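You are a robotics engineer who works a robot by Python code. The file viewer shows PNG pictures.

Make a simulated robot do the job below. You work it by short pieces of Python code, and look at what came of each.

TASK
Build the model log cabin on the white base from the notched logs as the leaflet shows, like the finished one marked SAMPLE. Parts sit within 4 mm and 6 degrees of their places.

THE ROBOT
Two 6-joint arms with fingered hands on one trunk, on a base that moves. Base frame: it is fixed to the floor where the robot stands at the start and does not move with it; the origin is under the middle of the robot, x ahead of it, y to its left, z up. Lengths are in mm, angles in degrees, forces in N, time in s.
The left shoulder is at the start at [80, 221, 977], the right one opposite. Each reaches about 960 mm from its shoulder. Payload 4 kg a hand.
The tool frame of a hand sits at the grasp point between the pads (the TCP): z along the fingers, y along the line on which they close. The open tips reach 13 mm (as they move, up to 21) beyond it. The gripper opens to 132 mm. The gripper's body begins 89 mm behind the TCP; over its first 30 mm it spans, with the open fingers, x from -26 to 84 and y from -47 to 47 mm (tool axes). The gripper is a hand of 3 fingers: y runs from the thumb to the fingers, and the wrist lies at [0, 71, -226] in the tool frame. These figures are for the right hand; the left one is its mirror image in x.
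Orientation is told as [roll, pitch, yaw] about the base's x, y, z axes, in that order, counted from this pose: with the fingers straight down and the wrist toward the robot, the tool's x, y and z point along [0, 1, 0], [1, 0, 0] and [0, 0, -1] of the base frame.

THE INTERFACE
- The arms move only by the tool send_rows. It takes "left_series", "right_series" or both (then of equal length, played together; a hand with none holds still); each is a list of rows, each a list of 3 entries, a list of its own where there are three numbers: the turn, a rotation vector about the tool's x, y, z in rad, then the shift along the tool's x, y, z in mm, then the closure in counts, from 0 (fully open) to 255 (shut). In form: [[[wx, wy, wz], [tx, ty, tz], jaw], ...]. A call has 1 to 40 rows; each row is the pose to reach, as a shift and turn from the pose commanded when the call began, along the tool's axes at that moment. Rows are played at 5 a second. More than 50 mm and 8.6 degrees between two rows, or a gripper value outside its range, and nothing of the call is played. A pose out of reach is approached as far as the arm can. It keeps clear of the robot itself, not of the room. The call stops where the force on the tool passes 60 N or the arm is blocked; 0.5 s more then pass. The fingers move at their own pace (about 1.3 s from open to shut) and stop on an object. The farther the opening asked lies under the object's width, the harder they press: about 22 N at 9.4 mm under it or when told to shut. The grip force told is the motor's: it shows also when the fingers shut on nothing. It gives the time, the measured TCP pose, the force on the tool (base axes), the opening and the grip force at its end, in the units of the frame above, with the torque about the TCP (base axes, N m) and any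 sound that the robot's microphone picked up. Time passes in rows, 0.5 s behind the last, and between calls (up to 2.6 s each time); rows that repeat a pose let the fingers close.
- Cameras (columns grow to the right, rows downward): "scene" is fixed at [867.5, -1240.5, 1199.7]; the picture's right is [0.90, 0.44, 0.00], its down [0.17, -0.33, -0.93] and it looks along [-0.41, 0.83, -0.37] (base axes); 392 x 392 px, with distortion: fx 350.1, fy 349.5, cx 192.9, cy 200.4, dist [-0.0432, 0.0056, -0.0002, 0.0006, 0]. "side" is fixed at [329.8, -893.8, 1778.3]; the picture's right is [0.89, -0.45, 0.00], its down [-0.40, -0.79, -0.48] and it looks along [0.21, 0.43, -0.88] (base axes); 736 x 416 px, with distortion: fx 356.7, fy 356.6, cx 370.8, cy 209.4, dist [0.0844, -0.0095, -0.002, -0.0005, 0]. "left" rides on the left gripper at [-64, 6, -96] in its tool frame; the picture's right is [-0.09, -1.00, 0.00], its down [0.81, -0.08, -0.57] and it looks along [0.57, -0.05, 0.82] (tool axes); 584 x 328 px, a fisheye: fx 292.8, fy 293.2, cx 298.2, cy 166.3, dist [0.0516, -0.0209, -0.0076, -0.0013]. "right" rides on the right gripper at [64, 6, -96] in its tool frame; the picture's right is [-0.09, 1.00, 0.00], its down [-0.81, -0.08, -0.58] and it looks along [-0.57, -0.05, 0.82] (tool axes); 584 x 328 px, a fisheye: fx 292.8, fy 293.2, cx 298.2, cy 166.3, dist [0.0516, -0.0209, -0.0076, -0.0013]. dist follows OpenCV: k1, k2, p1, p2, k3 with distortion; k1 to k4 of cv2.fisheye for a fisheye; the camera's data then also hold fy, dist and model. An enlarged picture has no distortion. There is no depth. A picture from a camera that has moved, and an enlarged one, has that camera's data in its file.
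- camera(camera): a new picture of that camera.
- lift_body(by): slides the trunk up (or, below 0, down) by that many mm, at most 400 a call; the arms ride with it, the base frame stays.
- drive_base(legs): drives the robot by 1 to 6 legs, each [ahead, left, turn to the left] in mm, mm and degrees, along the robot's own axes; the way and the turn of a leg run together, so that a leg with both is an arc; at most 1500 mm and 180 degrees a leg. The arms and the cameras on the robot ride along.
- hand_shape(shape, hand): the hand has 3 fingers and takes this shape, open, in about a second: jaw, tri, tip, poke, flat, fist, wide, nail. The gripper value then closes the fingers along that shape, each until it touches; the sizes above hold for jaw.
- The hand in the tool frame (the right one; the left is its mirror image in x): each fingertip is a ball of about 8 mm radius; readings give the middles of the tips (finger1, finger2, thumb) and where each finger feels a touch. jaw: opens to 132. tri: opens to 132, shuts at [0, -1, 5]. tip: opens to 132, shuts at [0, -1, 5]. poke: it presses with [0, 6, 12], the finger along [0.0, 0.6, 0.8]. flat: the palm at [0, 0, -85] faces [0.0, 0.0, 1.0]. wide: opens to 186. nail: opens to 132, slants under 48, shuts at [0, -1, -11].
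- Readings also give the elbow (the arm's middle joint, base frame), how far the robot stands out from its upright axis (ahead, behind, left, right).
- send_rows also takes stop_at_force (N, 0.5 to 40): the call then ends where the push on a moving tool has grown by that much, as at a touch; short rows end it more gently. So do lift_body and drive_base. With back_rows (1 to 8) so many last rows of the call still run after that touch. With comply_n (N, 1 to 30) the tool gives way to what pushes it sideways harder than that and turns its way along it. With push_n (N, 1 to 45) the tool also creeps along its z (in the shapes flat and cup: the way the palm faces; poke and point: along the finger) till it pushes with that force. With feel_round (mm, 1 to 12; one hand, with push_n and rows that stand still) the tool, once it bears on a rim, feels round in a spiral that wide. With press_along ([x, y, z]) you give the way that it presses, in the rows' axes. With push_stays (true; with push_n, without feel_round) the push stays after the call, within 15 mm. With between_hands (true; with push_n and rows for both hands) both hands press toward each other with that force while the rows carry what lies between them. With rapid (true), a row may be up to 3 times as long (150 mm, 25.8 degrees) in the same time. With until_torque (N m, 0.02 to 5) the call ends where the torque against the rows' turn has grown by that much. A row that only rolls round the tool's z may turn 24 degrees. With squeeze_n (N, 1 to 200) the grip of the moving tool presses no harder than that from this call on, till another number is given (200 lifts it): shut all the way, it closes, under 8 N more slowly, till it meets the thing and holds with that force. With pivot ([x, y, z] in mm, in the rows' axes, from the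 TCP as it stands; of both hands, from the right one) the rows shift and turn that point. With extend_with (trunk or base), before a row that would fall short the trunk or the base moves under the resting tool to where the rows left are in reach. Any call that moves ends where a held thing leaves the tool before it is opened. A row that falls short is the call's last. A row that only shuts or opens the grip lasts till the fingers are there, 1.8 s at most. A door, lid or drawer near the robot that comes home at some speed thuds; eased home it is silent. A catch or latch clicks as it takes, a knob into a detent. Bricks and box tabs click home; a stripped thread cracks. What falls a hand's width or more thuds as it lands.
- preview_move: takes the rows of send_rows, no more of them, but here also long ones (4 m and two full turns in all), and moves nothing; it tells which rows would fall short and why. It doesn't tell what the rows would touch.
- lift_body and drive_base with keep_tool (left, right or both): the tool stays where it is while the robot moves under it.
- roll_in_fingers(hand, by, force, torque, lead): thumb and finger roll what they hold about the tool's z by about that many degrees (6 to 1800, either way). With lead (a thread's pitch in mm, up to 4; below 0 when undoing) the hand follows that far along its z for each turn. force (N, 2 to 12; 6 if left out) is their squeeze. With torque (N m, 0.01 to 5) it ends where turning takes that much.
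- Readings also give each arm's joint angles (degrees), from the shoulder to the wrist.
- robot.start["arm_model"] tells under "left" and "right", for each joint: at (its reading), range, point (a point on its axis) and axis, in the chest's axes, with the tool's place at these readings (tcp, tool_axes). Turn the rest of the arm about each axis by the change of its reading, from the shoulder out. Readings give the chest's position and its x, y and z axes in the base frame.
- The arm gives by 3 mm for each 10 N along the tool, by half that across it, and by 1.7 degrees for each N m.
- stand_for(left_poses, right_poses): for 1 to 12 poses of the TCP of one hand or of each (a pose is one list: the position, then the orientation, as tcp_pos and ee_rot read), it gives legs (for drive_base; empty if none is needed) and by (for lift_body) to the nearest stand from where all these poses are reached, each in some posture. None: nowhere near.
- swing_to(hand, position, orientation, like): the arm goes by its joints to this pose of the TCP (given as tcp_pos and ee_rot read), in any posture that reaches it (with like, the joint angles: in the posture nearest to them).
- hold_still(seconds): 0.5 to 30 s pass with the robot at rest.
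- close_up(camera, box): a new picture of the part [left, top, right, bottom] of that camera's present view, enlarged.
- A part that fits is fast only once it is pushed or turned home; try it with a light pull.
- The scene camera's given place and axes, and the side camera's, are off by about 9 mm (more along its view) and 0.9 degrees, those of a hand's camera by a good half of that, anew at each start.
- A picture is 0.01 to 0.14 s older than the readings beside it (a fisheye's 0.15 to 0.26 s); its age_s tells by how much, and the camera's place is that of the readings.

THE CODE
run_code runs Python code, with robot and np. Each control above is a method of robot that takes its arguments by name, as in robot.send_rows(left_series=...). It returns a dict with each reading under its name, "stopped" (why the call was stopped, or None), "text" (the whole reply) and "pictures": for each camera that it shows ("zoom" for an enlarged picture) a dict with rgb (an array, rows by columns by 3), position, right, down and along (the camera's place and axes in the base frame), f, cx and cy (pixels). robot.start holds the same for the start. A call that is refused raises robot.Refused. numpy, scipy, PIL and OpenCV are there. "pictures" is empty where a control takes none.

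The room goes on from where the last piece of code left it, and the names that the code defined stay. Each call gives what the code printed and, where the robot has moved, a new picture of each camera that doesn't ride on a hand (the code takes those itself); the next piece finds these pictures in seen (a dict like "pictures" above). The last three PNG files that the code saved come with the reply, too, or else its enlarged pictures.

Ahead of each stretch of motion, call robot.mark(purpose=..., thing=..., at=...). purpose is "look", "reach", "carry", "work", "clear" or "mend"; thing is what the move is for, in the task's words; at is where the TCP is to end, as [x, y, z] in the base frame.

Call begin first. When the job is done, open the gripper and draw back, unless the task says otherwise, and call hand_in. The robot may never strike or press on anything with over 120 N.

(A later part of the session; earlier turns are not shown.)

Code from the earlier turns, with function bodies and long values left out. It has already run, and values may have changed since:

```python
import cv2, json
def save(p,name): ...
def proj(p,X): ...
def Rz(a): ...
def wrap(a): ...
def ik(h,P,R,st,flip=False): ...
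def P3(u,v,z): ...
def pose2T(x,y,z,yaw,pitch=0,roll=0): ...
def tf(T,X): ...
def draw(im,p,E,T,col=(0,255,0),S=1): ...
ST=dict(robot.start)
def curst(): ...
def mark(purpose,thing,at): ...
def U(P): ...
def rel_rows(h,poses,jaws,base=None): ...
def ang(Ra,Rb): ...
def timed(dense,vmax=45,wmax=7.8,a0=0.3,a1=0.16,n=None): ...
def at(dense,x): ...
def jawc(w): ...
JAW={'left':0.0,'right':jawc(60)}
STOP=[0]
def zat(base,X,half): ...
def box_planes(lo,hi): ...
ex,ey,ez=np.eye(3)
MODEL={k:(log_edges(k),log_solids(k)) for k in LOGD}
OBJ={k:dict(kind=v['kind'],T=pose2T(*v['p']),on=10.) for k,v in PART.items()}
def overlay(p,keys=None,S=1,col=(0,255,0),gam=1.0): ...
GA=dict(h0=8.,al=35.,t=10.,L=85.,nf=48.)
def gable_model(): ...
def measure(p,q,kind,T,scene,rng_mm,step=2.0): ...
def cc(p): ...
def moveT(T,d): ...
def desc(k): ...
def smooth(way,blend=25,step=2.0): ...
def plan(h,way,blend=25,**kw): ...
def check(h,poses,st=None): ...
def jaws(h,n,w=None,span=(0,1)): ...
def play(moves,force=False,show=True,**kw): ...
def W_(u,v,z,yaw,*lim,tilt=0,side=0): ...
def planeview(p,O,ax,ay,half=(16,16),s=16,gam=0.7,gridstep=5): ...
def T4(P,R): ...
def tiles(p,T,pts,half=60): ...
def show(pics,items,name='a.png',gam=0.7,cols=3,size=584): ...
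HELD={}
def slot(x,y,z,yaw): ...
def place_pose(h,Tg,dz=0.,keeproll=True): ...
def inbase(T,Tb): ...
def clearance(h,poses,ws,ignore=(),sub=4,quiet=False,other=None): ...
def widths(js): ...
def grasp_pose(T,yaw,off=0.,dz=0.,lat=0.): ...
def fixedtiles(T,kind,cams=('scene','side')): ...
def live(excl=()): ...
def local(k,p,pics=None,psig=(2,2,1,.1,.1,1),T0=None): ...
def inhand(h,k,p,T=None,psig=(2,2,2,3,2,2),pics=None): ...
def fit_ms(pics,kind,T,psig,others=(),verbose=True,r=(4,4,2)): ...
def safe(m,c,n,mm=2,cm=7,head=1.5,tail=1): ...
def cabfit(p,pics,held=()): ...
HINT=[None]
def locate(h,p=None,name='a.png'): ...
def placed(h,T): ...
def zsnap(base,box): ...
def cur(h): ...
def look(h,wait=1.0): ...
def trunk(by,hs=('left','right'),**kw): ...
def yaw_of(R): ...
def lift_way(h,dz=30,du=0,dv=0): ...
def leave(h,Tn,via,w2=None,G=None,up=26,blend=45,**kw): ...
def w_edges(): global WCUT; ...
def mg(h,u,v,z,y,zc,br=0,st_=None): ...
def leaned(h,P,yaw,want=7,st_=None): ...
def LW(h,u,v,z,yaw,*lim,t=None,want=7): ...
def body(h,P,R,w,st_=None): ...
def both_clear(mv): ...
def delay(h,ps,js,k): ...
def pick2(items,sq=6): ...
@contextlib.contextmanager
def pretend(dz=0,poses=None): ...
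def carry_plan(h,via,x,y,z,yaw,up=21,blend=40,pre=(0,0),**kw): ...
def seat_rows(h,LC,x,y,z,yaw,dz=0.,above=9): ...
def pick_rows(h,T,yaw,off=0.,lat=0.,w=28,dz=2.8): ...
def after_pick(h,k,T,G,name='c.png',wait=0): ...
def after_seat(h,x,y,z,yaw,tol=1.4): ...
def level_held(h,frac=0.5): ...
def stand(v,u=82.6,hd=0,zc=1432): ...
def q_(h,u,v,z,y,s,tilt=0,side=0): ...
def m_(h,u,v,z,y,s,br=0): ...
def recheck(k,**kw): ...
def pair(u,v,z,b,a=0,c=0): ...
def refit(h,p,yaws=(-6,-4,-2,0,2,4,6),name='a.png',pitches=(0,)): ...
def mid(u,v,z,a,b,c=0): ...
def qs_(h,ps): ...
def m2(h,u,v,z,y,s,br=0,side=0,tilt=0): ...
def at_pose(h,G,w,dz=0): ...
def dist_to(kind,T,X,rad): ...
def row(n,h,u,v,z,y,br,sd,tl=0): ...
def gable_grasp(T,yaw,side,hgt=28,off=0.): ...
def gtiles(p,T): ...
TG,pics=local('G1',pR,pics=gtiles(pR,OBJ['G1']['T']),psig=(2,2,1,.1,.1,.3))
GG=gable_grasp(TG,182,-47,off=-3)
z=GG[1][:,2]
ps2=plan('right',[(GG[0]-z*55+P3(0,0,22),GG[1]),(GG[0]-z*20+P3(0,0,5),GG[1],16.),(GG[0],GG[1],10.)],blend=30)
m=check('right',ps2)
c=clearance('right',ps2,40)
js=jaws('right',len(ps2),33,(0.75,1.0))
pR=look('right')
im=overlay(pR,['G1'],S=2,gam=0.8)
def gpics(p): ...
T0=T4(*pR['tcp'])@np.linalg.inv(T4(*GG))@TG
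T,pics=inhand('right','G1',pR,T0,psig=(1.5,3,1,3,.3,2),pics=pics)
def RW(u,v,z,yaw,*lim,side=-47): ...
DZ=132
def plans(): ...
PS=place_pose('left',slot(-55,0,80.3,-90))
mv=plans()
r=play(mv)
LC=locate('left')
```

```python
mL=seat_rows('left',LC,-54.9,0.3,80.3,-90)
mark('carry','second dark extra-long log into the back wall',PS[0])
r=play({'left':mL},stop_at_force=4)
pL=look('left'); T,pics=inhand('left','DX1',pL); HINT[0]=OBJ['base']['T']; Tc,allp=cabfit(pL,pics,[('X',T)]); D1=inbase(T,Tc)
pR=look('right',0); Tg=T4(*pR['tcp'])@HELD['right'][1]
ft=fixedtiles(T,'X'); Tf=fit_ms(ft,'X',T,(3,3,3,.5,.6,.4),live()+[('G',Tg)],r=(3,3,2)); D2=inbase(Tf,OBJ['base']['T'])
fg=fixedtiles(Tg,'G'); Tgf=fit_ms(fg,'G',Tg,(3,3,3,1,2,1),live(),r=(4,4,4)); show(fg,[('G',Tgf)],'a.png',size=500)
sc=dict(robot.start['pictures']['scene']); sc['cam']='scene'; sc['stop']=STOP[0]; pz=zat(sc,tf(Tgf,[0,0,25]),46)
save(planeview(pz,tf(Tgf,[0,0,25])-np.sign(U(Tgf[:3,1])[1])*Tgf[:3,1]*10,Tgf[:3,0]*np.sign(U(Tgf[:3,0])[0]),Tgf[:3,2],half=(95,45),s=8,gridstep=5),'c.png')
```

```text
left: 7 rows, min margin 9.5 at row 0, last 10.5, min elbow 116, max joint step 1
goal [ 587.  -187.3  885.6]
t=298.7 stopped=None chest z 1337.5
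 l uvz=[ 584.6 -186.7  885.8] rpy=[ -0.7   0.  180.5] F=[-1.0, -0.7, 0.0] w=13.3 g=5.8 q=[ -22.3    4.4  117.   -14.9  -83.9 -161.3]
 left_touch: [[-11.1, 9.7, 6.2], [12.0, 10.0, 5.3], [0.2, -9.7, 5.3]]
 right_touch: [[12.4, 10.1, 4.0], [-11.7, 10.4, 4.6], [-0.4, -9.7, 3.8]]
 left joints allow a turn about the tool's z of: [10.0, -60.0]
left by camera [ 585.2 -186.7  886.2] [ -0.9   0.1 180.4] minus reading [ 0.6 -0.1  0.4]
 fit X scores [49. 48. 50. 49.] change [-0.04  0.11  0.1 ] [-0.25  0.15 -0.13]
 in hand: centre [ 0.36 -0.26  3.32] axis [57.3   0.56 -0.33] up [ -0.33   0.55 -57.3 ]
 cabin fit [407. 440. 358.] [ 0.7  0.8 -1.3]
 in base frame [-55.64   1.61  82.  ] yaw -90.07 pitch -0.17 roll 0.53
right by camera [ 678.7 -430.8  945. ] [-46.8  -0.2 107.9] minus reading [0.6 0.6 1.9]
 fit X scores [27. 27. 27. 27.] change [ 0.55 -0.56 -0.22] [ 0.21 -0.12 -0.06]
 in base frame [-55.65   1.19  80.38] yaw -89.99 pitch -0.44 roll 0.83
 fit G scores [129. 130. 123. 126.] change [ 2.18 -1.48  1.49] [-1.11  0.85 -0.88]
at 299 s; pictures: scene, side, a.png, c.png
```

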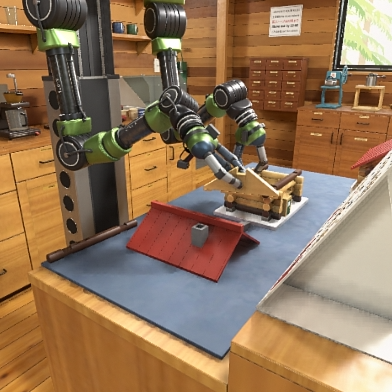

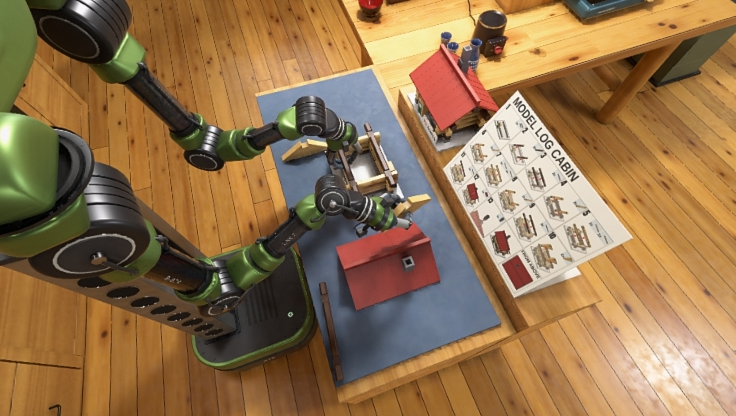

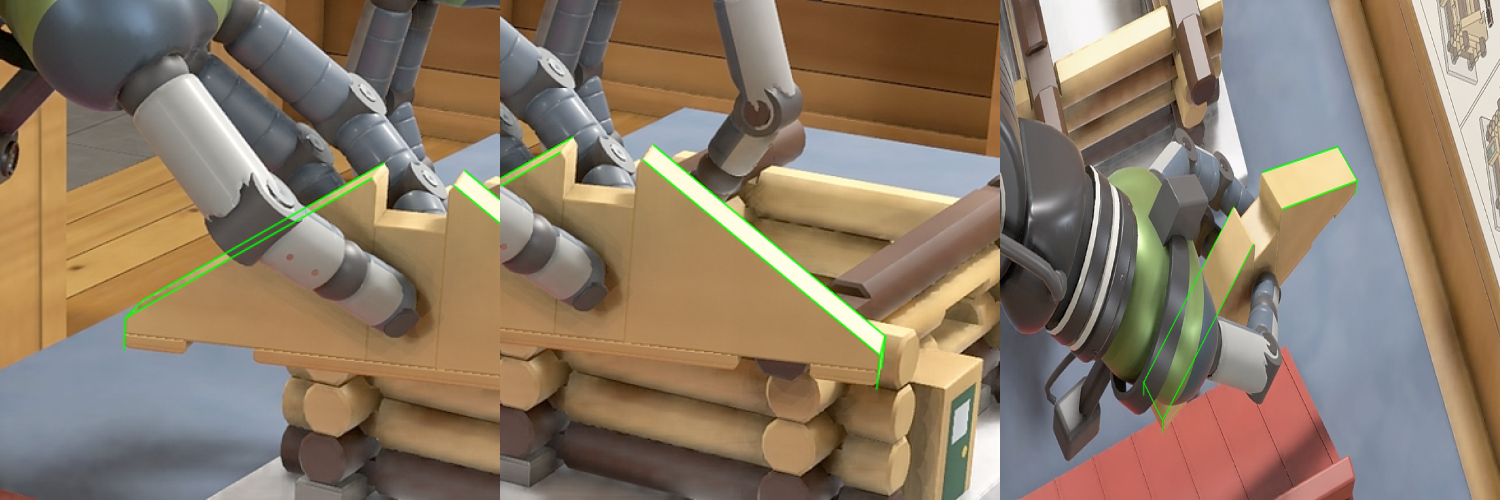

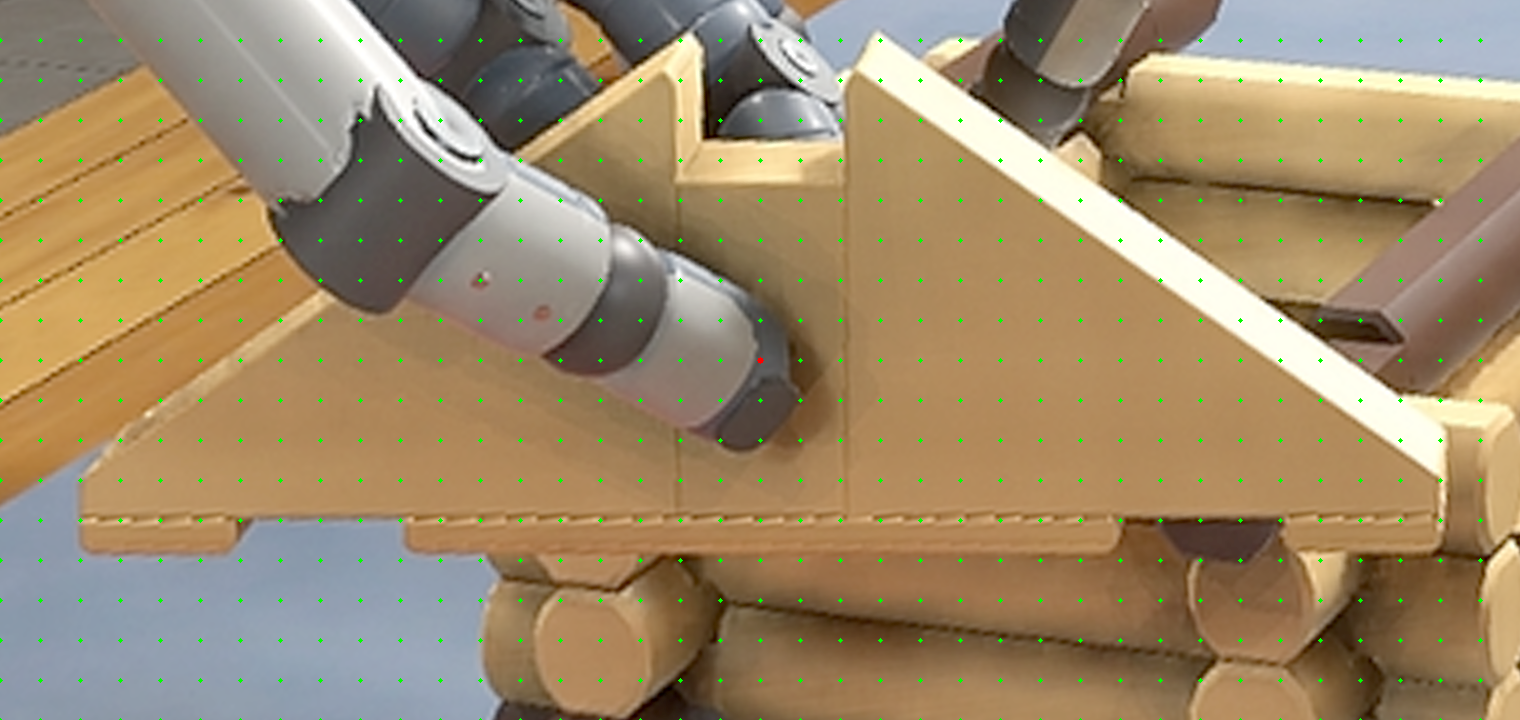

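```python
HELD['right']=('G1',np.linalg.inv(T4(*pR['tcp']))@Tgf); print(HELD['right'][1][:3,3]); print(desc(Tgf))
Tn=slot(-55.3,0.6,80.3,-90); placed('left',Tn)
def release2(h,way,first=(0,0,0),w=31,w2=None,blend=40,up=28,dirn=(0,0,1),**kw):
    P,R=cur(h); P1=P+P3(*first); d=np.array(dirn,float)
    D=smooth([(P1+d*0.6,R),(P1+d*up,R,14.)]+list(way),blend); ps=[(P1,R),(P1+d*0.3,R),(P1+d*0.6,R)]+[at(D,x) for x in timed(D,**kw)]; n=len(ps)
    js=[JAW[h]]+[jawc(w+((w2 or w)-w)*np.clip((i-6)/max(1,n-8),0,1)) for i in range(1,n)]
    if not np.any(first): ps,js=ps[1:],js[1:]
    return ps,js
for sd in(25,32):
    GL=gable_grasp(OBJ['G2']['T'],-90,sd,off=0); z=GL[1][:,2]
    psL,jsL=release2('left',[W_(560,-110,935,-150,side=8),(GL[0]-z*55+P3(0,0,15),GL[1]),(GL[0]-z*45,GL[1],16.)],first=(0.3,-0.8,-0.6),w2=40); m=check('left',psL); c=clearance('left',psL,widths(jsL))
    psR,jsR=carry_plan('right',[RW(650,-320,945,93)],0,-80,80.1,0 if abs(wrap(desc(Tgf)[3]))<90 else 180,up=20); print(U(psR[-1][0]),yaw_of(psR[-1][1]))
    mv={'left':(psL,jsL),'right':delay('right',psR,jsR,len(psL)-len(psR))}; both_clear(mv)
    both_clear({'left':([GL],[jawc(33)]),'right':([(psR[-1][0]-[0,0,20],psR[-1][1])],[255.])})
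```

```text
[16.5  0.4 24. ]
[ 684.5 -428.5  916.6   18.1]
left: 23 rows, min margin 9.2 at row 17, last 12.7, min elbow 116, max joint step 8
 clear: hand-DX1_ -2.0@1.0, hand-LL1_ 5.7@1.0, hand-G2 12.0@23.0, hand-LL2_ 20.3@1.0, hand-LS3_ 26.6@13.0
right: 10 rows, min margin 9.6 at row 6, last 10.2, min elbow 106, max joint step 9
 clear: held-DX2_ 8.9@10.0, held-DX1_ 8.9@10.0, held-LS4_ 18.9@10.0, hand-LS4_ 28.4@10.0, held-LL1_ 28.9@10.0
[ 633.6 -269.4  930.7] 89.52346698242529
 between the arms [100 100 100 100 100 102 117 136 154 170 179 183 186 180 158 120  72  36  15   7   6   6   6]
 between the arms [-3]
left: 23 rows, min margin 7.9 at row 16, last 11.9, min elbow 116, max joint step 9
 clear: hand-DX1_ -2.0@1.0, hand-LL1_ 5.7@1.0, hand-G2 12.6@23.0, hand-LL2_ 20.3@1.0, hand-LS3_ 26.9@12.8
right: 10 rows, min margin 9.6 at row 6, last 10.2, min elbow 106, max joint step 9
 clear: held-DX2_ 8.9@10.0, held-DX1_ 8.9@10.0, held-LS4_ 18.9@10.0, hand-LS4_ 28.4@10.0, held-LL1_ 28.9@10.0
[ 633.6 -269.4  930.7] 89.52346698242529
 between the arms [100 100 100 100 100 102 118 137 155 171 181 186 191 187 167 131  88  56  38  30  29  29  28]
 between the arms [18]
at 299 s; pictures: none, as the robot has not moved
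```

```python
GL=gable_grasp(OBJ['G2']['T'],-90,32,off=0); z=GL[1][:,2]
psL,jsL=release2('left',[W_(555,-100,935,-150,side=8),(GL[0]-z*70+P3(0,12,8),GL[1]),(GL[0]-z*58,GL[1],16.)],first=(0.3,-0.8,-0.6),w2=40); m=check('left',psL); c=clearance('left',psL,widths(jsL))
mv={'left':(psL,jsL),'right':delay('right',psR,jsR,len(psL)-len(psR)+1)}; assert both_clear(mv)>25
GY=0 if abs(wrap(desc(Tgf)[3]))<90 else 180
PS=place_pose('right',slot(0,-80,80.1,GY))
mark('carry','gable to the right wall (left hand lets go and reaches for the other gable)',PS[0])
r=play(mv); assert r['stopped'] is None
def locateG(h,name='a.png',hand=True):
    p=look(h); T=T4(*p['tcp'])@HELD[h][1]; Tb=OBJ['base']['T']
    ft=fixedtiles(T,'G'); Tf=fit_ms(ft,'G',T,(3,3,3,1,1.5,1),live(),r=(4,4,3)); print(' fixed cameras:',end=''); D=inbase(Tf,Tb); show(ft,[('G',Tf)],name,size=420)
    D1=D
    if hand:
        pics=[zsnap(p,b) for b in([200,0,364,164],[210,120,374,284])]; Th=fit_ms(pics,'G',T,(1,3,1,1.5,.3,1.5),r=(0.1,3,0.1))
        HINT[0]=moveT(Tb,np.r_[T[:3,3]-Tf[:3,3],0,0,0]); Tc,allp=cabfit(p,[],[('G',Th)]); print(' hand camera:',end=''); D1=inbase(Th,Tc)
        im=overlay(p,[],S=2,gam=0.8); draw(im,cc(p),MODEL['G'][0],Th,(0,255,0),S=2); m=measure(p,cc(p),'cab',Tc,[('G',Th),('cab',Tc)],0.6)
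        if m is not None:
            for uv in proj(cc(p),tf(Tc,m[0])): cv2.circle(im,(int(uv[0]*2+.5),int(uv[1]*2+.5)),2,(255,0,255),-1)
        save(im,'c.png')
    # carry the fixed cameras' attitude over to the hand's frame
    Tn=T.copy(); Tn[:3,:3]=Tf[:3,:3]; g=T4(*p['tcp'])[:3,3]; Tn[:3,3]=g+Tf[:3,:3]@T[:3,:3].T@(T[:3,3]-g); HELD[h]=(HELD[h][0],np.linalg.inv(T4(*p['tcp']))@Tn)
    return dict(p=p,T=Tn,D=D,D1=D1,gap=0,Tb=Tn@np.linalg.inv(D))
LC=locateG('right')
Tf,ft=recheck('DX1_'); Tf,ft=recheck('DX2_')
```

```text
left: 23 rows, min margin 6.0 at row 17, last 9.6, min elbow 116, max joint step 9
 clear: hand-DX1_ -2.0@1.0, hand-LL1_ 5.7@1.0, hand-LL2_ 20.3@1.0, hand-G2 21.3@23.0
 between the arms [100 100 100 100 100 102 119 140 161 180 191 197 203 208 205 185 151 107  74  47  36  33  32  32]
t=305.1 stopped=None chest z 1338.9
 l uvz=[454.  -41.8 871.8] rpy=[ 31.9  -0.4 -90.3] F=[0.4, 0.1, 0.2] w=40.4 g=0.0 q=[-19.8 -29.9 137.9 -47.4 -92.3 -67.7]
 r uvz=[ 634.1 -268.5  929.9] rpy=[-47.8  -0.3  89.7] F=[-0.4, -0.9, -1.7] w=18.0 g=9.9 q=[ -43.9    8.6  106.2  -62.3 -104.9  -50.4]
 right_touch: [[10.1, 10.6, 3.7], [-11.9, 11.3, 4.0], [-0.2, -10.7, 4.8]]
 left joints allow a turn about the tool's z of: [70.0, -40.0]
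 right joints allow a turn about the tool's z of: [20.0, -120.0]
right by camera [ 634.5 -269.7  929.8] [-47.8  -0.2  89.7] minus reading [ 0.5 -1.2 -0.1]
 fit G scores [134. 136. 135. 122.] change [-0.2   0.41  1.41] [ 0.45 -0.67 -0.2 ]
 fixed cameras: in base frame [  0.71 -79.85 100.66] yaw -0.0 pitch 0.77 roll -1.77
 fit G scores [14. 14. 13. 14.] change [-0.21 -0.66  0.06] [ 0.17 -0.31 -0.28]
 cabin fit [215. 330. 267.] [-0.7 -1.4 -2.2]
 hand camera: in base frame [  1.64 -79.52 101.55] yaw -0.23 pitch 0.17 roll -2.06
DX1_ in base frame [-55.52   0.64  79.78] yaw -89.86 pitch -0.02 roll -0.86
DX2_ in base frame [55.57  0.76 79.8 ] yaw 90.01 pitch 0.01 roll -0.08
at 305 s; pictures: scene, side, a.png, c.png
```

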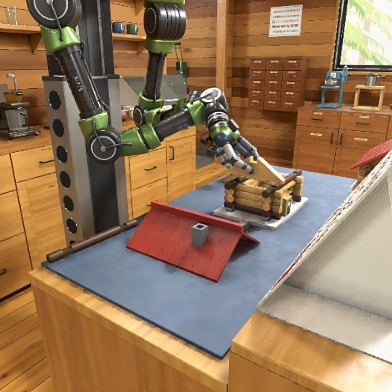

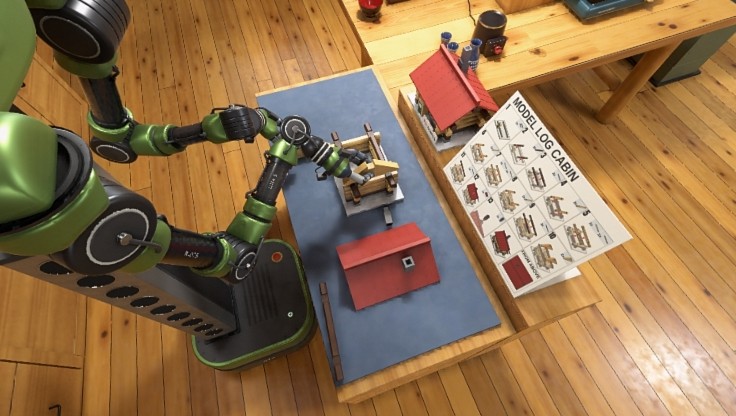

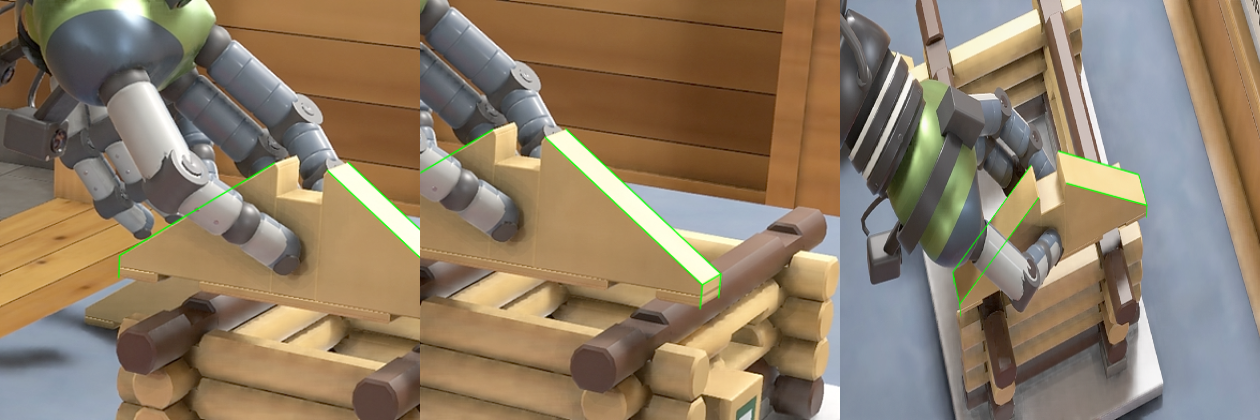

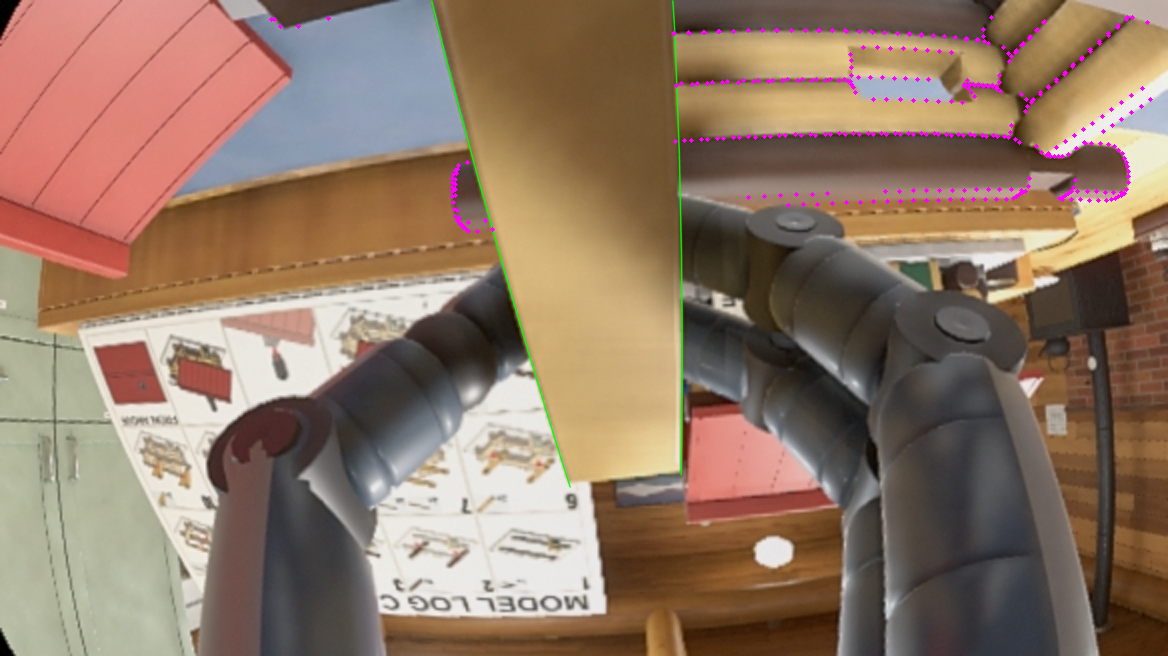

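```python
def seatG(h,LC,x,y,z,yaw,dz=0.,above=9):
    Tg=LC['Tb']@pose2T(x,y,z,yaw); Pf=place_pose(h,Tg,dz,keeproll=False); Pa=place_pose(h,Tg,above,keeproll=False)
    ps=plan(h,[(Pa[0],Pa[1],6.),(Pf[0],Pf[1],3.)],blend=4,a0=0.6,a1=0.4); check(h,ps); print('goal',U(Pf[0]),'turn',round(ang(Pf[1],cur(h)[1]),1)); return ps,jaws(h,len(ps))
mR=seatG('right',LC,0.1,-79.4,79.9,GY)
mark('carry','gable onto the right wall',PS[0])
r=play({'right':mR},stop_at_force=4)
LC=locateG('right',hand=False)
```

```text
right: 8 rows, min margin 10.7 at row 0, last 12.2, min elbow 104, max joint step 1
goal [ 634.3 -270.2  909.1] turn 1.9
t=307.0 stopped=None chest z 1338.9
 r uvz=[ 633.6 -268.5  909.4] rpy=[-46.9  -1.9  89.7] F=[0.6, 0.2, 0.4] w=18.0 g=9.9 q=[ -43.2    7.6  104.8  -59.6 -103.4  -47.4]
 right_touch: [[11.1, 10.0, 4.2], [-11.4, 11.0, 4.3], [-0.5, -9.4, 4.4]]
 right joints allow a turn about the tool's z of: [30.0, -120.0]
right by camera [ 633.3 -267.8  908.8] [-47.   -1.9  89.7] minus reading [-0.3  0.7 -0.6]
 fit G scores [137. 137. 136. 125.] change [ 0.38 -2.03  1.8 ] [-0.35 -0.28 -0.24]
 fixed cameras: in base frame [ -0.02 -79.3   80.08] yaw -0.21 pitch 0.23 roll -0.32
at 307 s; pictures: scene, side, a.png
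```

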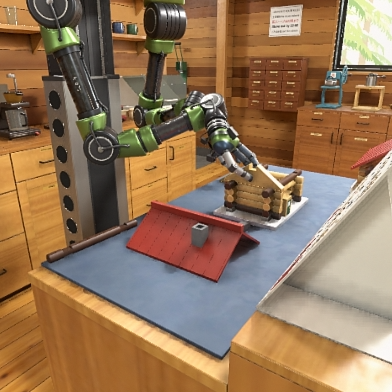

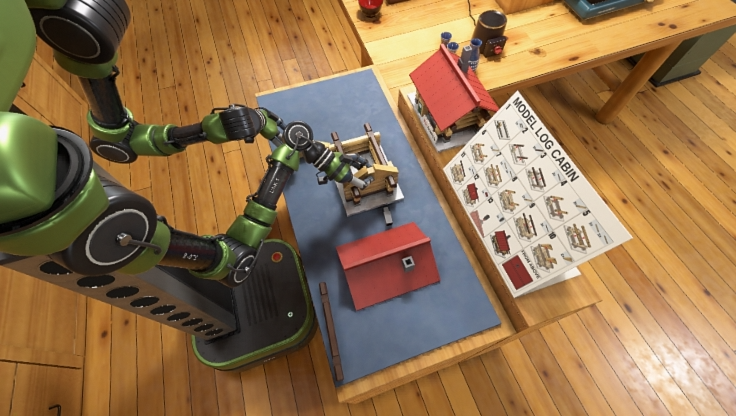

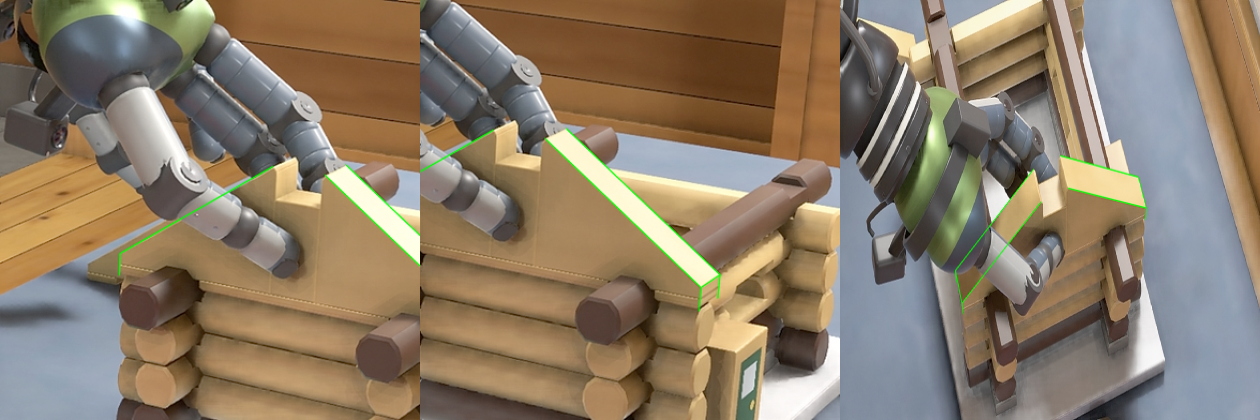

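```python
TnG1=slot(0,-79.3,80.1,GY-0.1); st=curst()
GX3=grasp_pose(OBJ['DX3']['T'],-185,off=0,dz=2.8,lat=-1); print(U(GX3[0]),yaw_of(GX3[1]),desc('roof'))
def pv(mv):
    n=max(len(m) for m in mv.values()); a={h+'_series':rel_rows(h,list(m)+[m[-1]]*(n-len(m)),[JAW[h]]*n) for h,m in mv.items()}; return robot.preview_move(**a)['text']
def arm(h,P,R,s_=None):
    s_=s_ or curst(); q,E,Wc=ik(h,P,R,s_); S=Rz(s_[2])@np.array([77.3,220.8*(1 if h=='left' else -1),0])+[s_[0],s_[1],s_[3]]
    return np.vstack([body(h,P,R,30,s_),np.c_[np.linspace(S,E,9),np.full(9,75)]])
def gapb(a,b): return (np.linalg.norm(a[:,None,:3]-b[None,:,:3],axis=2)-a[:,None,3]-b[None,:,3]).min()
RG=W_(609,-504,868,-90,side=10); sv=dict(HELD); HELD.clear()
for pk in((480,-860,950,100),(420,-900,950,90),(350,-930,950,70),(560,-880,960,110)):
    PK=W_(*pk); s=ik('right',*PK,st); print(pk,s[0].round(),U(s[1]),'gap DX3',round(gapb(arm('right',*PK),arm('left',*GX3))),'roof',round(gapb(arm('right',*PK),arm('left',*RG))))
    print('  ',pv({'right':[RW(600,-400,990,95),W_(560,-650,990,100),PK,PK,PK,PK],'left':[cur('left')]*3+[W_(450,-250,980,-150),W_(410,-560,880,-182),GX3]})[:400])
HELD.update(sv); print(ik('left',*GX3,st)[0].round(),U(ik('left',*GX3,st)[1]))
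```

```text
[ 404.2 -624.8  803.1] 175.0274380812668 [ 606.7 -504.3  790.3    0.2]
(480, -860, 950, 100) [  45.   16.  113.  -22.  -95. -153.] [ 261.6 -587.9  988.6] gap DX3 -104 roof 101
   left hand would fall short: row 4, 5, 6 (row 4: joint 5 at its end (1 is at the shoulder); short by 36.0 mm and 10.0 degrees; the last pose is in reach with the trunk moved by -300.0 mm; with extend_with the robot looks for a place from which the rows are in reach)
left fingertips at the last pose, as now bent (base frame): [[291.0, -658.0, 795.0], [285.0, -681.0, 795.0], [343.0, -682.0, 796.0]]
r
(420, -900, 950, 90) [  53.   16.  114.  -23.  -95. -152.] [ 245.4 -599.7  987.9] gap DX3 -74 roof 125
   left hand would fall short: row 4, 5, 6 (row 4: joint 5 at its end (1 is at the shoulder); short by 37.0 mm and 10.0 degrees; the last pose is in reach with the trunk moved by -300.0 mm; with extend_with the robot looks for a place from which the rows are in reach)
left fingertips at the last pose, as now bent (base frame): [[291.0, -658.0, 795.0], [285.0, -681.0, 795.0], [343.0, -682.0, 796.0]]
r
(350, -930, 950, 70) [  61.   16.  113.  -30.  -99. -143.] [ 231.4 -612.1  988.9] gap DX3 -46 roof 135
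   left hand would fall short: row 4, 5 (row 4: joint 5 at its end (1 is at the shoulder); short by 38.0 mm and 10.0 degrees; the last pose is in reach with the trunk moved by -300.0 mm; with extend_with the robot looks for a place from which the rows are in reach)
left fingertips at the last pose, as now bent (base frame): [[291.0, -658.0, 795.0], [285.0, -681.0, 795.0], [343.0, -682.0, 796.0]]
righ
(560, -880, 960, 110) [  41.   25.  101.  -18.  -90. -157.] [ 309.3 -617.6 1016. ] gap DX3 -110 roof 75
   left hand would fall short: row 4, 5, 6 (row 4: joint 5 at its end (1 is at the shoulder); short by 36.0 mm and 10.0 degrees; the last pose is in reach with the trunk moved by -300.0 mm; with extend_with the robot looks for a place from which the rows are in reach)
left fingertips at the last pose, as now bent (base frame): [[291.0, -658.0, 795.0], [285.0, -681.0, 795.0], [343.0, -682.0, 796.0]]
r
[ -73.   36.   55.  -38.  -77. -108.] [ 232.9 -291.1 1060. ]
at 307 s; pictures: scene, side
```

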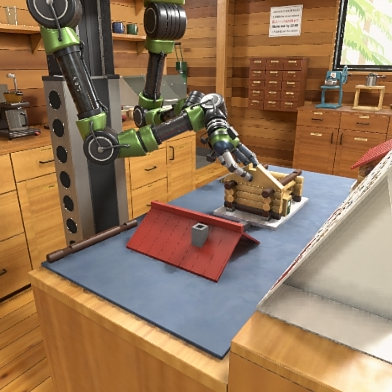

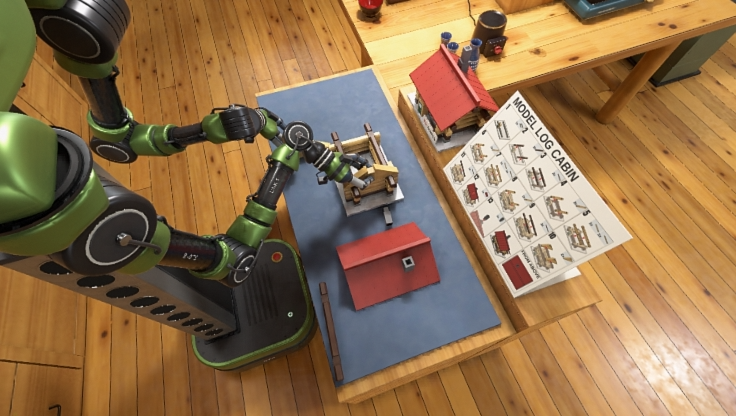

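```python
zcs=(1460,1490,1510,1530,1550,1570,1585); print(' '*22,zcs, ST['trunk travel left (down, up)'])
row('DX3 R','right',404,-625,803,-5,0,0); row('DX3 R up','right',404,-625,832,-5,0,0); row('ridge R','right',640,-189,937,180,-1,0); row('ridge R up','right',640,-189,965,180,-1,0)
for sd in(-12,0,12): row(f'roof R90 {sd}','right',609,-504,868,90,-1,sd); row(f'roof R0 {sd}','right',640,-191,957,0,0,sd); row(f'roof R0 up {sd}','right',640,-191,990,0,0,sd)
row('G2 lwall L','left',634,-109,910,-90,-1,32)
for sd in(0,-20,-45): row(f'chim R {sd}','right',664,-365,803,173,-1,sd)
```

```text
(1460, 1490, 1510, 1530, 1550, 1570, 1585) [-592.0, 248.0]
  DX3 R               -9/92  -4/86  -1/82   2/77   5/72   9/66  12/62
  DX3 R up           -14/97  -9/92  -6/88  -2/84   0/79   4/74   6/70
  ridge R             29/83  31/78  33/75  35/71  37/67  39/63  40/59
  ridge R up          27/86  29/82  31/79  32/76  34/73  36/69  37/66
  roof R90 -12        23/93  27/87  30/84  32/80  35/75  38/70  40/67
  roof R0 -12         -8/34   1/18   --     --     --     --     --  
  roof R0 up -12     -15/43  -9/35  -3/27   --     --     --     --  
  roof R90 0          16/84  19/79  22/75  25/71  28/66  31/61  33/56
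  roof R0 0          -11/49  -5/42  -1/35   4/26   --     --     --  
  roof R0 up 0       -16/55 -11/49  -8/45  -4/40   0/33   7/21   --  
  roof R90 12         10/73  14/67  17/62  20/57  23/51  27/44  31/38
  roof R0 12         -10/56  -5/51  -2/46   1/40   6/32  15/17   --  
  roof R0 up 12      -14/62 -10/57  -7/53  -4/49   0/44   3/38   7/31
  G2 lwall L          28/99  31/94  33/90  35/87  38/83  40/78  42/75
  chim R 0            24/72  27/65  30/59  33/53  37/45  34/36  22/24
  chim R -20           9/74   8/67   7/62   5/56   2/49  -2/40   --  
  chim R -45           --     --     --     --     --     --     --
at 307 s; pictures: none, as the robot has not moved
```

```python
placed('right',TnG1)
pL=look('left',0); TG2,pics=local('G2',pL,pics=gtiles(pL,OBJ['G2']['T']),psig=(2,2,1,.1,.1,.5)); print(desc(TG2)); show(pics,[('G',TG2)],'a.png',size=260,cols=5)
GL=gable_grasp(TG2,-90,32,off=0); z=GL[1][:,2]
ps=plan('left',[(GL[0]-z*20,GL[1],16.),(GL[0],GL[1],10.)],blend=10); m=check('left',ps); c=clearance('left',ps,38); js=jaws('left',len(ps),33,(0.6,1.0))
zr=cur('right')[1][:,2]
psR,jsR=release2('right',[RW(560,-340,985,88,side=-40),LW('right',470,-520,930,75,want=6),LW('right',415,-620,880,60,want=6)],w=35,w2=32,up=55,dirn=-zr); m=check('right',psR); c=clearance('right',psR,widths(jsR))
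psL,jsL=delay('left',ps+[GL,GL],js+[js[-1],255.],len(psR)-len(ps)-1)
mv={'left':(psL,jsL),'right':(psR,jsR)}; both_clear(mv); print([leaned('right',P3(*a[:3]),a[3],6)[0] for a in((470,-520,930,75),(415,-620,880,60))])
```

```text
left by camera [454.8 -41.8 870.9] [ 31.7  -0.4 -90.3] minus reading [ 0.9  0.1 -0.9]
 fit G scores [16. 16. 16. 16.] change [-0.14 -0.38  0.05] [-0.01 -0.    0.34]
[488.  -40.2 790.3   0.2]
left: 10 rows, min margin 10.2 at row 0, last 20.4, min elbow 127, max joint step 2
 clear: hand-G2 8.7@3.5
right: 20 rows, min margin -1.6 at row 9, last 6.2, min elbow 104, max joint step 9
 clear: hand-G1_ 5.4@6.5, hand-LS4_ 17.9@0.0, hand-DX1_ 20.0@3.2
 between the arms [ 35  35  34  31  26  20  17  29  61  89 116 146 180 213 236 254 267 274 278 280 280]
[32, 20]
at 307 s; pictures: a.png
```

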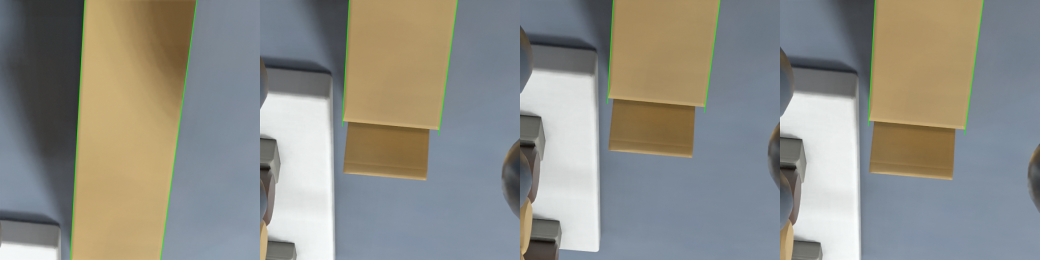

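```python
psR,jsR=release2('right',[RW(580,-360,965,104,side=-44),RW(530,-490,945,100,side=-28)],w=35,w2=32,up=52,dirn=P3(-0.55,0,0.83)); m=check('right',psR); c=clearance('right',psR,widths(jsR)); safe(m,c,len(psR),head=8)
psL,jsL=delay('left',ps+[GL,GL],js+[js[-1],255.],7)
mv={'left':(psL,jsL),'right':(psR,jsR)}; assert both_clear(mv)>22
mark('reach','second gable (right hand lets go of the first)',GL[0])
r=play(mv,squeeze_n=10); assert r['stopped'] is None and ST['left_gripper_force']>6
pL=look('left'); OBJ['G2']['live']=False
T0=T4(*pL['tcp'])@np.linalg.inv(T4(*GL))@TG2; pics=gpics(pL)
T,pics=inhand('left','G2',pL,T0,psig=(1,3,.7,3,.3,2),pics=pics); print(desc(T)); show(pics,[('G',T)],'a.png',size=300)
Tf,ft=recheck('G1_')
```

```text
right: 16 rows, min margin 7.5 at row 6, last 7.7, min elbow 104, max joint step 9
 clear: hand-G1_ 4.6@6.8, hand-LS4_ 17.9@0.0, hand-DX1_ 20.5@0.0
 between the arms [ 35  35  35  33  29  25  26  48  93 133 163 187 205 218 226 228 229 229 229]
t=313.2 stopped=None chest z 1338.1
 l uvz=[485.8 -40.4 821.9] rpy=[ 32.1  -0.3 -89.8] F=[0.0, -0.3, 0.8] w=16.4 g=9.6 q=[-17.2 -26.1 127.2 -47.2 -85.8 -64. ]
 r uvz=[ 528.1 -492.2  945. ] rpy=[-28.2  -0.2  99.9] F=[0.2, -0.2, -0.9] w=33.1 g=0.0 q=[-11.  -12.  140.3 -41.2 -98.6 -95.6]
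 left_mean force: [-0.19, 0.05, 0.16]
 left_touch: [[-10.6, 10.6, 5.8], [13.0, 12.8, 4.9], [-0.2, -9.3, 4.4]]
 right_mean force: [0.12, -0.08, -0.08]
 left joints allow a turn about the tool's z of: [70.0, -70.0]
 right joints allow a turn about the tool's z of: [20.0, -70.0]
left by camera [486.1 -40.3 820.7] [ 32.1  -0.2 -89.9] minus reading [ 0.3  0.1 -1.2]
 fit G scores [11. 11. 10. 10.] change [ 2.52 -1.71  2.79] [ 1.65  0.05 -1.1 ]
 in hand: centre [-11.24   1.41  27.2 ] axis [48.53  1.1  30.44] up [ 30.41   1.64 -48.54]
[491.1 -41.8 791.7  -1. ]
G1_ in base frame [  0.22 -79.4   79.57] yaw 0.22 pitch -0.0 roll 0.12
at 313 s; pictures: scene, side, a.png
```

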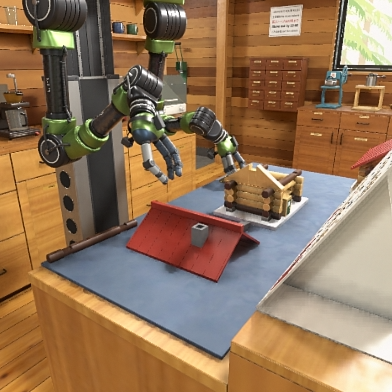

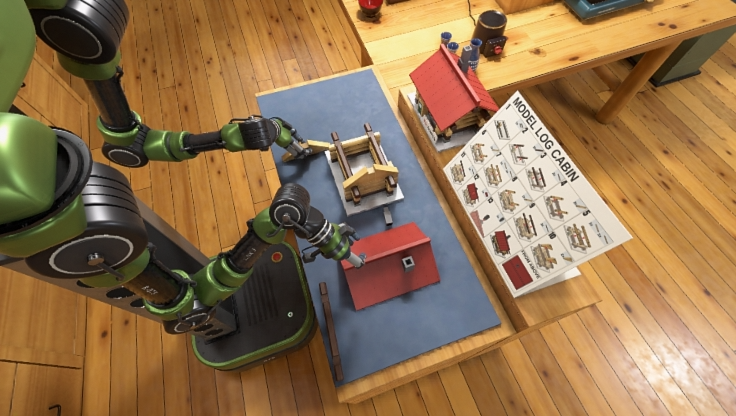

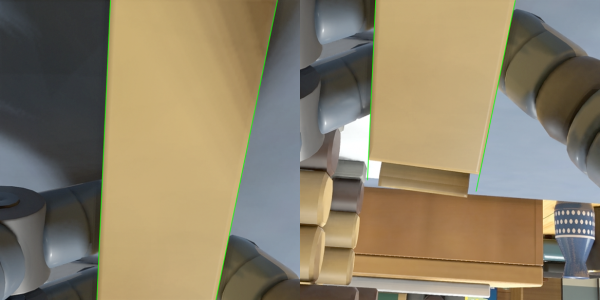

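```python
Tq=T.copy(); d=np.linalg.inv(T0)@T; Tq[:3,3]=tf(T0,[0.3,d[1,3],0.3]); HELD['left']=('G2',np.linalg.inv(T4(*pL['tcp']))@Tq); print(desc(Tq))
P,R=cur('left')
psL,jsL=carry_plan('left',[lift_way('left',30),(P+P3(10,2,100),R),(P+P3(85,-30,125),R)],0,80,80.1,0,up=20,head=2.5)
PS=place_pose('left',slot(0,80,80.1,0)); both_clear({'left':(psL,jsL),'right':([cur('right')],[JAW['right']])})
mark('carry','second gable to the left wall',PS[0])
r=play({'left':(psL,jsL)}); assert r['stopped'] is None
LC=locateG('left')
```

```text
[488.9 -41.8 789.2  -1. ]
left: 13 rows, min margin 9.0 at row 4, last 11.7, min elbow 117, max joint step 8
 clear: held-DX1_ 1.9@5.8, held-base 4.7@1.0, held-DX2_ 9.0@13.0, held-LS3_ 19.0@13.0, held-LL1_ 20.9@5.5
Traceback (most recent call last):
  File "code166", line 3, in <module>
    psL,jsL=carry_plan('left',[lift_way('left',30),(P+P3(10,2,100),R),(P+P3(85,-30,125),R)],0,80,80.1,0,up=20,head=2.5)
            ~~~~~~~~~~^^^^^^^^^^^^^^^^^^^^^^^^^^^^^^^^^^^^^^^^^^^^^^^^^^^^^^^^^^^^^^^^^^^^^^^^^^^^^^^^^^^^^^^^^^^^^^^^^
  File "code104", line 6, in carry_plan
    ps=plan(h,list(via)+[(Pp[0]+[0,0,12],Pp[1]),(Pp[0],Pp[1],12.)],blend=blend); m=check(h,ps); c=clearance(h,ps,19); safe(m,c,len(ps),**kw)
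                                                                                                                      ~~~~^^^^^^^^^^^^^^^^^^
  File "code63", line 11, in safe
    assert m>mm and c[0][1][0]>-1.5 and all(d>cm for _,(d,x) in c if head<x<n-tail),'path not clear'
           ^^^^^^^^^^^^^^^^^^^^^^^^^^^^^^^^^^^^^^^^^^^^^^^^^^^^^^^^^^^^^^^^^^^^^^^^
AssertionError: path not clear
at 313 s; pictures: none, as the robot has not moved
```

```python
psL,jsL=carry_plan('left',[lift_way('left',30,0,1),(P+P3(4,5,112),R),(P+P3(80,-15,130),R)],0,80,80.1,0,up=20,head=2.5,blend=30)
PS=place_pose('left',slot(0,80,80.1,0)); both_clear({'left':(psL,jsL),'right':([cur('right')],[JAW['right']])})
mark('carry','second gable to the left wall',PS[0])
r=play({'left':(psL,jsL)}); assert r['stopped'] is None
LC=locateG('left')
```

```text
left: 14 rows, min margin 6.6 at row 5, last 11.7, min elbow 117, max joint step 8
 clear: held-base 4.7@0.0, held-DX2_ 9.0@14.0, held-DX1_ 9.0@14.0, held-LS3_ 19.0@14.0, held-LL2_ 25.6@1.8
 between the arms [232 230 228 223 216 209 197 183 169 161 159 159 160 160]
t=317.0 stopped=None chest z 1337.7
 l uvz=[ 638.2 -106.2  935.4] rpy=[ 32.2   0.  -88.8] F=[-0.1, 0.1, -1.0] w=15.9 g=10.1 q=[ -20.5    5.5  118.2  -50.4 -103.6  -78.4]
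 left_touch: [[-11.0, 10.9, 4.9], [11.7, 11.3, 5.1], [0.3, -9.1, 3.6]]
 left joints allow a turn about the tool's z of: [90.0, -20.0]
left by camera [ 638.9 -107.5  933.7] [ 32.1   0.2 -89. ] minus reading [ 0.6 -1.3 -1.7]
 fit G scores [139. 139. 140. 133.] change [-1.2   2.8   1.49] [ 1.69 -0.3   1.32]
 fixed cameras: in base frame [ -0.5   82.95 101.58] yaw 1.4 pitch 0.39 roll 3.52
 fit G scores [11. 11. 11. 11.] change [-0.35  0.37  0.5 ] [-0.16 -0.04  0.12]
 cabin fit [1020. 1034.  812.] [-0.2  0.5 -1.8]
 hand camera: in base frame [  1.04  80.13 102.21] yaw 0.19 pitch -0.17 roll 1.63
at 317 s; pictures: scene, side, a.png, c.png
```

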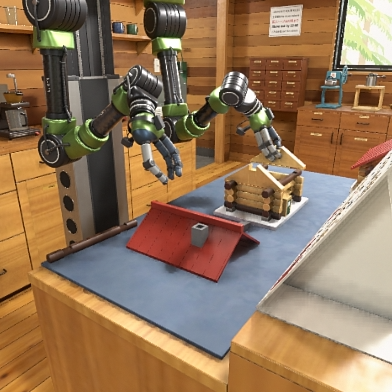

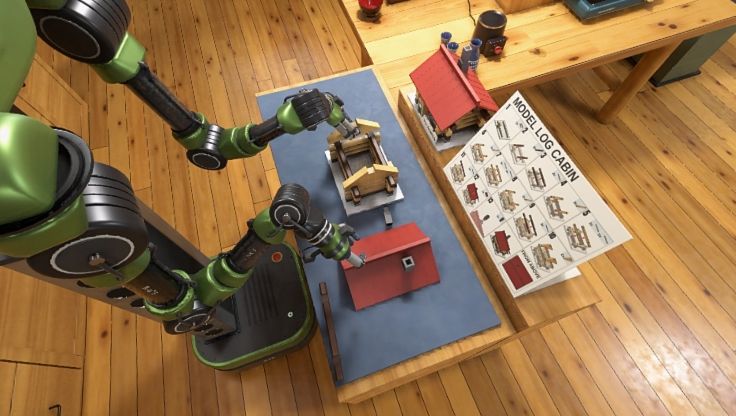

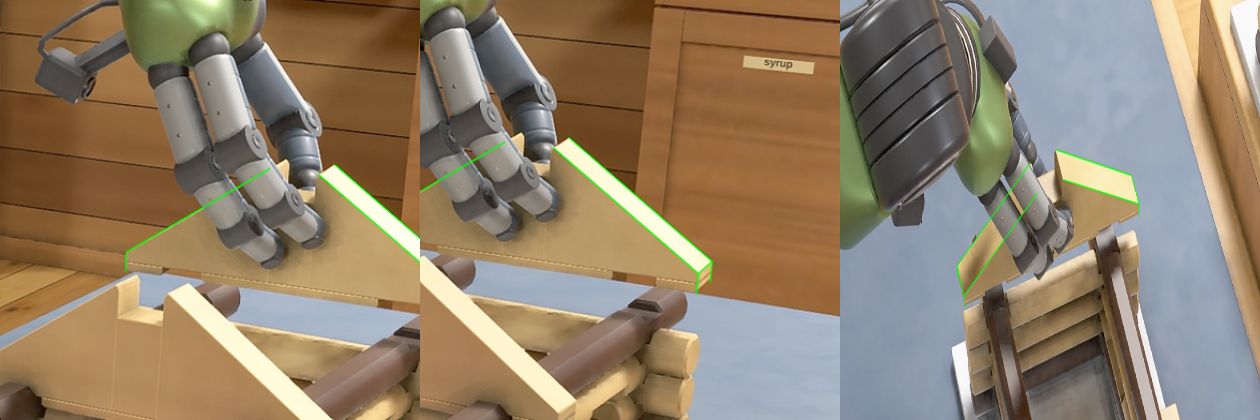

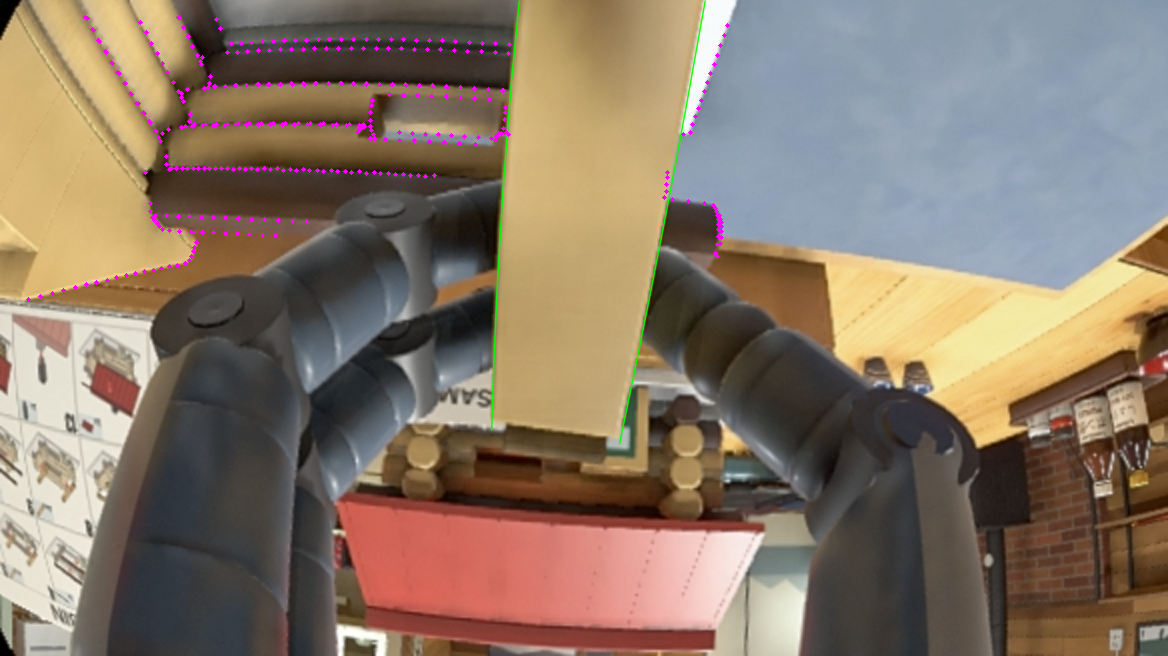

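```python
def gable_model2():
    E,S=gable_model(); A=lambda *a: np.array(a,float); t=GA['t']; zb=0.5; zn=5.0; zf=47.3
    for sy in(-1,1):
        for x0,x1 in((-84,-67),(-43,43),(67,84)): E.append((A(x0,sy*t,zb),A(x1,sy*t,zb),-ez,ey*sy))
        for s in(-1,1):
            E.append((A(s*46,sy*t,zn),A(s*64,sy*t,zn),-ez,ey*sy)); E.append((A(s*10.6,sy*t,zf+1),A(s*10.6,sy*t,59),-ex*s,ey*sy))
        E.append((A(-10,sy*t,zf),A(10,sy*t,zf),ez,ey*sy))
    S=[[((n,-5.3) if np.allclose(n,-ez) else (n,c)) for n,c in s] for s in S[:2]]+[box_planes((-12,-t+.3,0.8),(12,t-.3,zf-.3)),box_planes((-44,-t+.3,0.8),(44,t-.3,6)),box_planes((66,-t+.3,0.8),(84.7,t-.3,6)),box_planes((-84.7,-t+.3,0.8),(-66,t-.3,6))]
    return E,S
MODEL['G']=gable_model2(); Tb=OBJ['base']['T']
Tf,ft=recheck('G1_')
T=Tb@LC['D']; ft=fixedtiles(T,'G'); Tf=fit_ms(ft,'G',T,(3,3,3,2,1.5,1.5),live(),r=(2,2,2)); D=inbase(Tf,Tb); show(ft,[('G',Tf)],'a.png',size=500)
Tf2=fit_ms(ft,'G',Tb@LC['D1'],(3,3,3,2,1.5,1.5),live(),r=(2,2,2)); inbase(Tf2,Tb); print(ST['left_fingertips'])
```

```text
G1_ in base frame [  0.29 -78.75  79.48] yaw 0.19 pitch -0.01 roll 0.72
 fit G scores [186. 186. 185. 186.] change [-0.12  0.29  0.21] [0.46 0.1  0.1 ]
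 in base frame [ -0.63  83.22 101.81] yaw 1.5 pitch 0.3 roll 3.98
 fit G scores [186. 187. 185. 186.] change [-1.64  3.   -0.51] [ 2.24 -0.41  1.33]
 in base frame [ -0.62  83.14 101.8 ] yaw 1.49 pitch 0.3 roll 3.87
[[-11.4, 16.4, 4.8], [11.5, 17.1, 6.2], [-0.4, -16.0, 4.2]]
at 317 s; pictures: a.png
```

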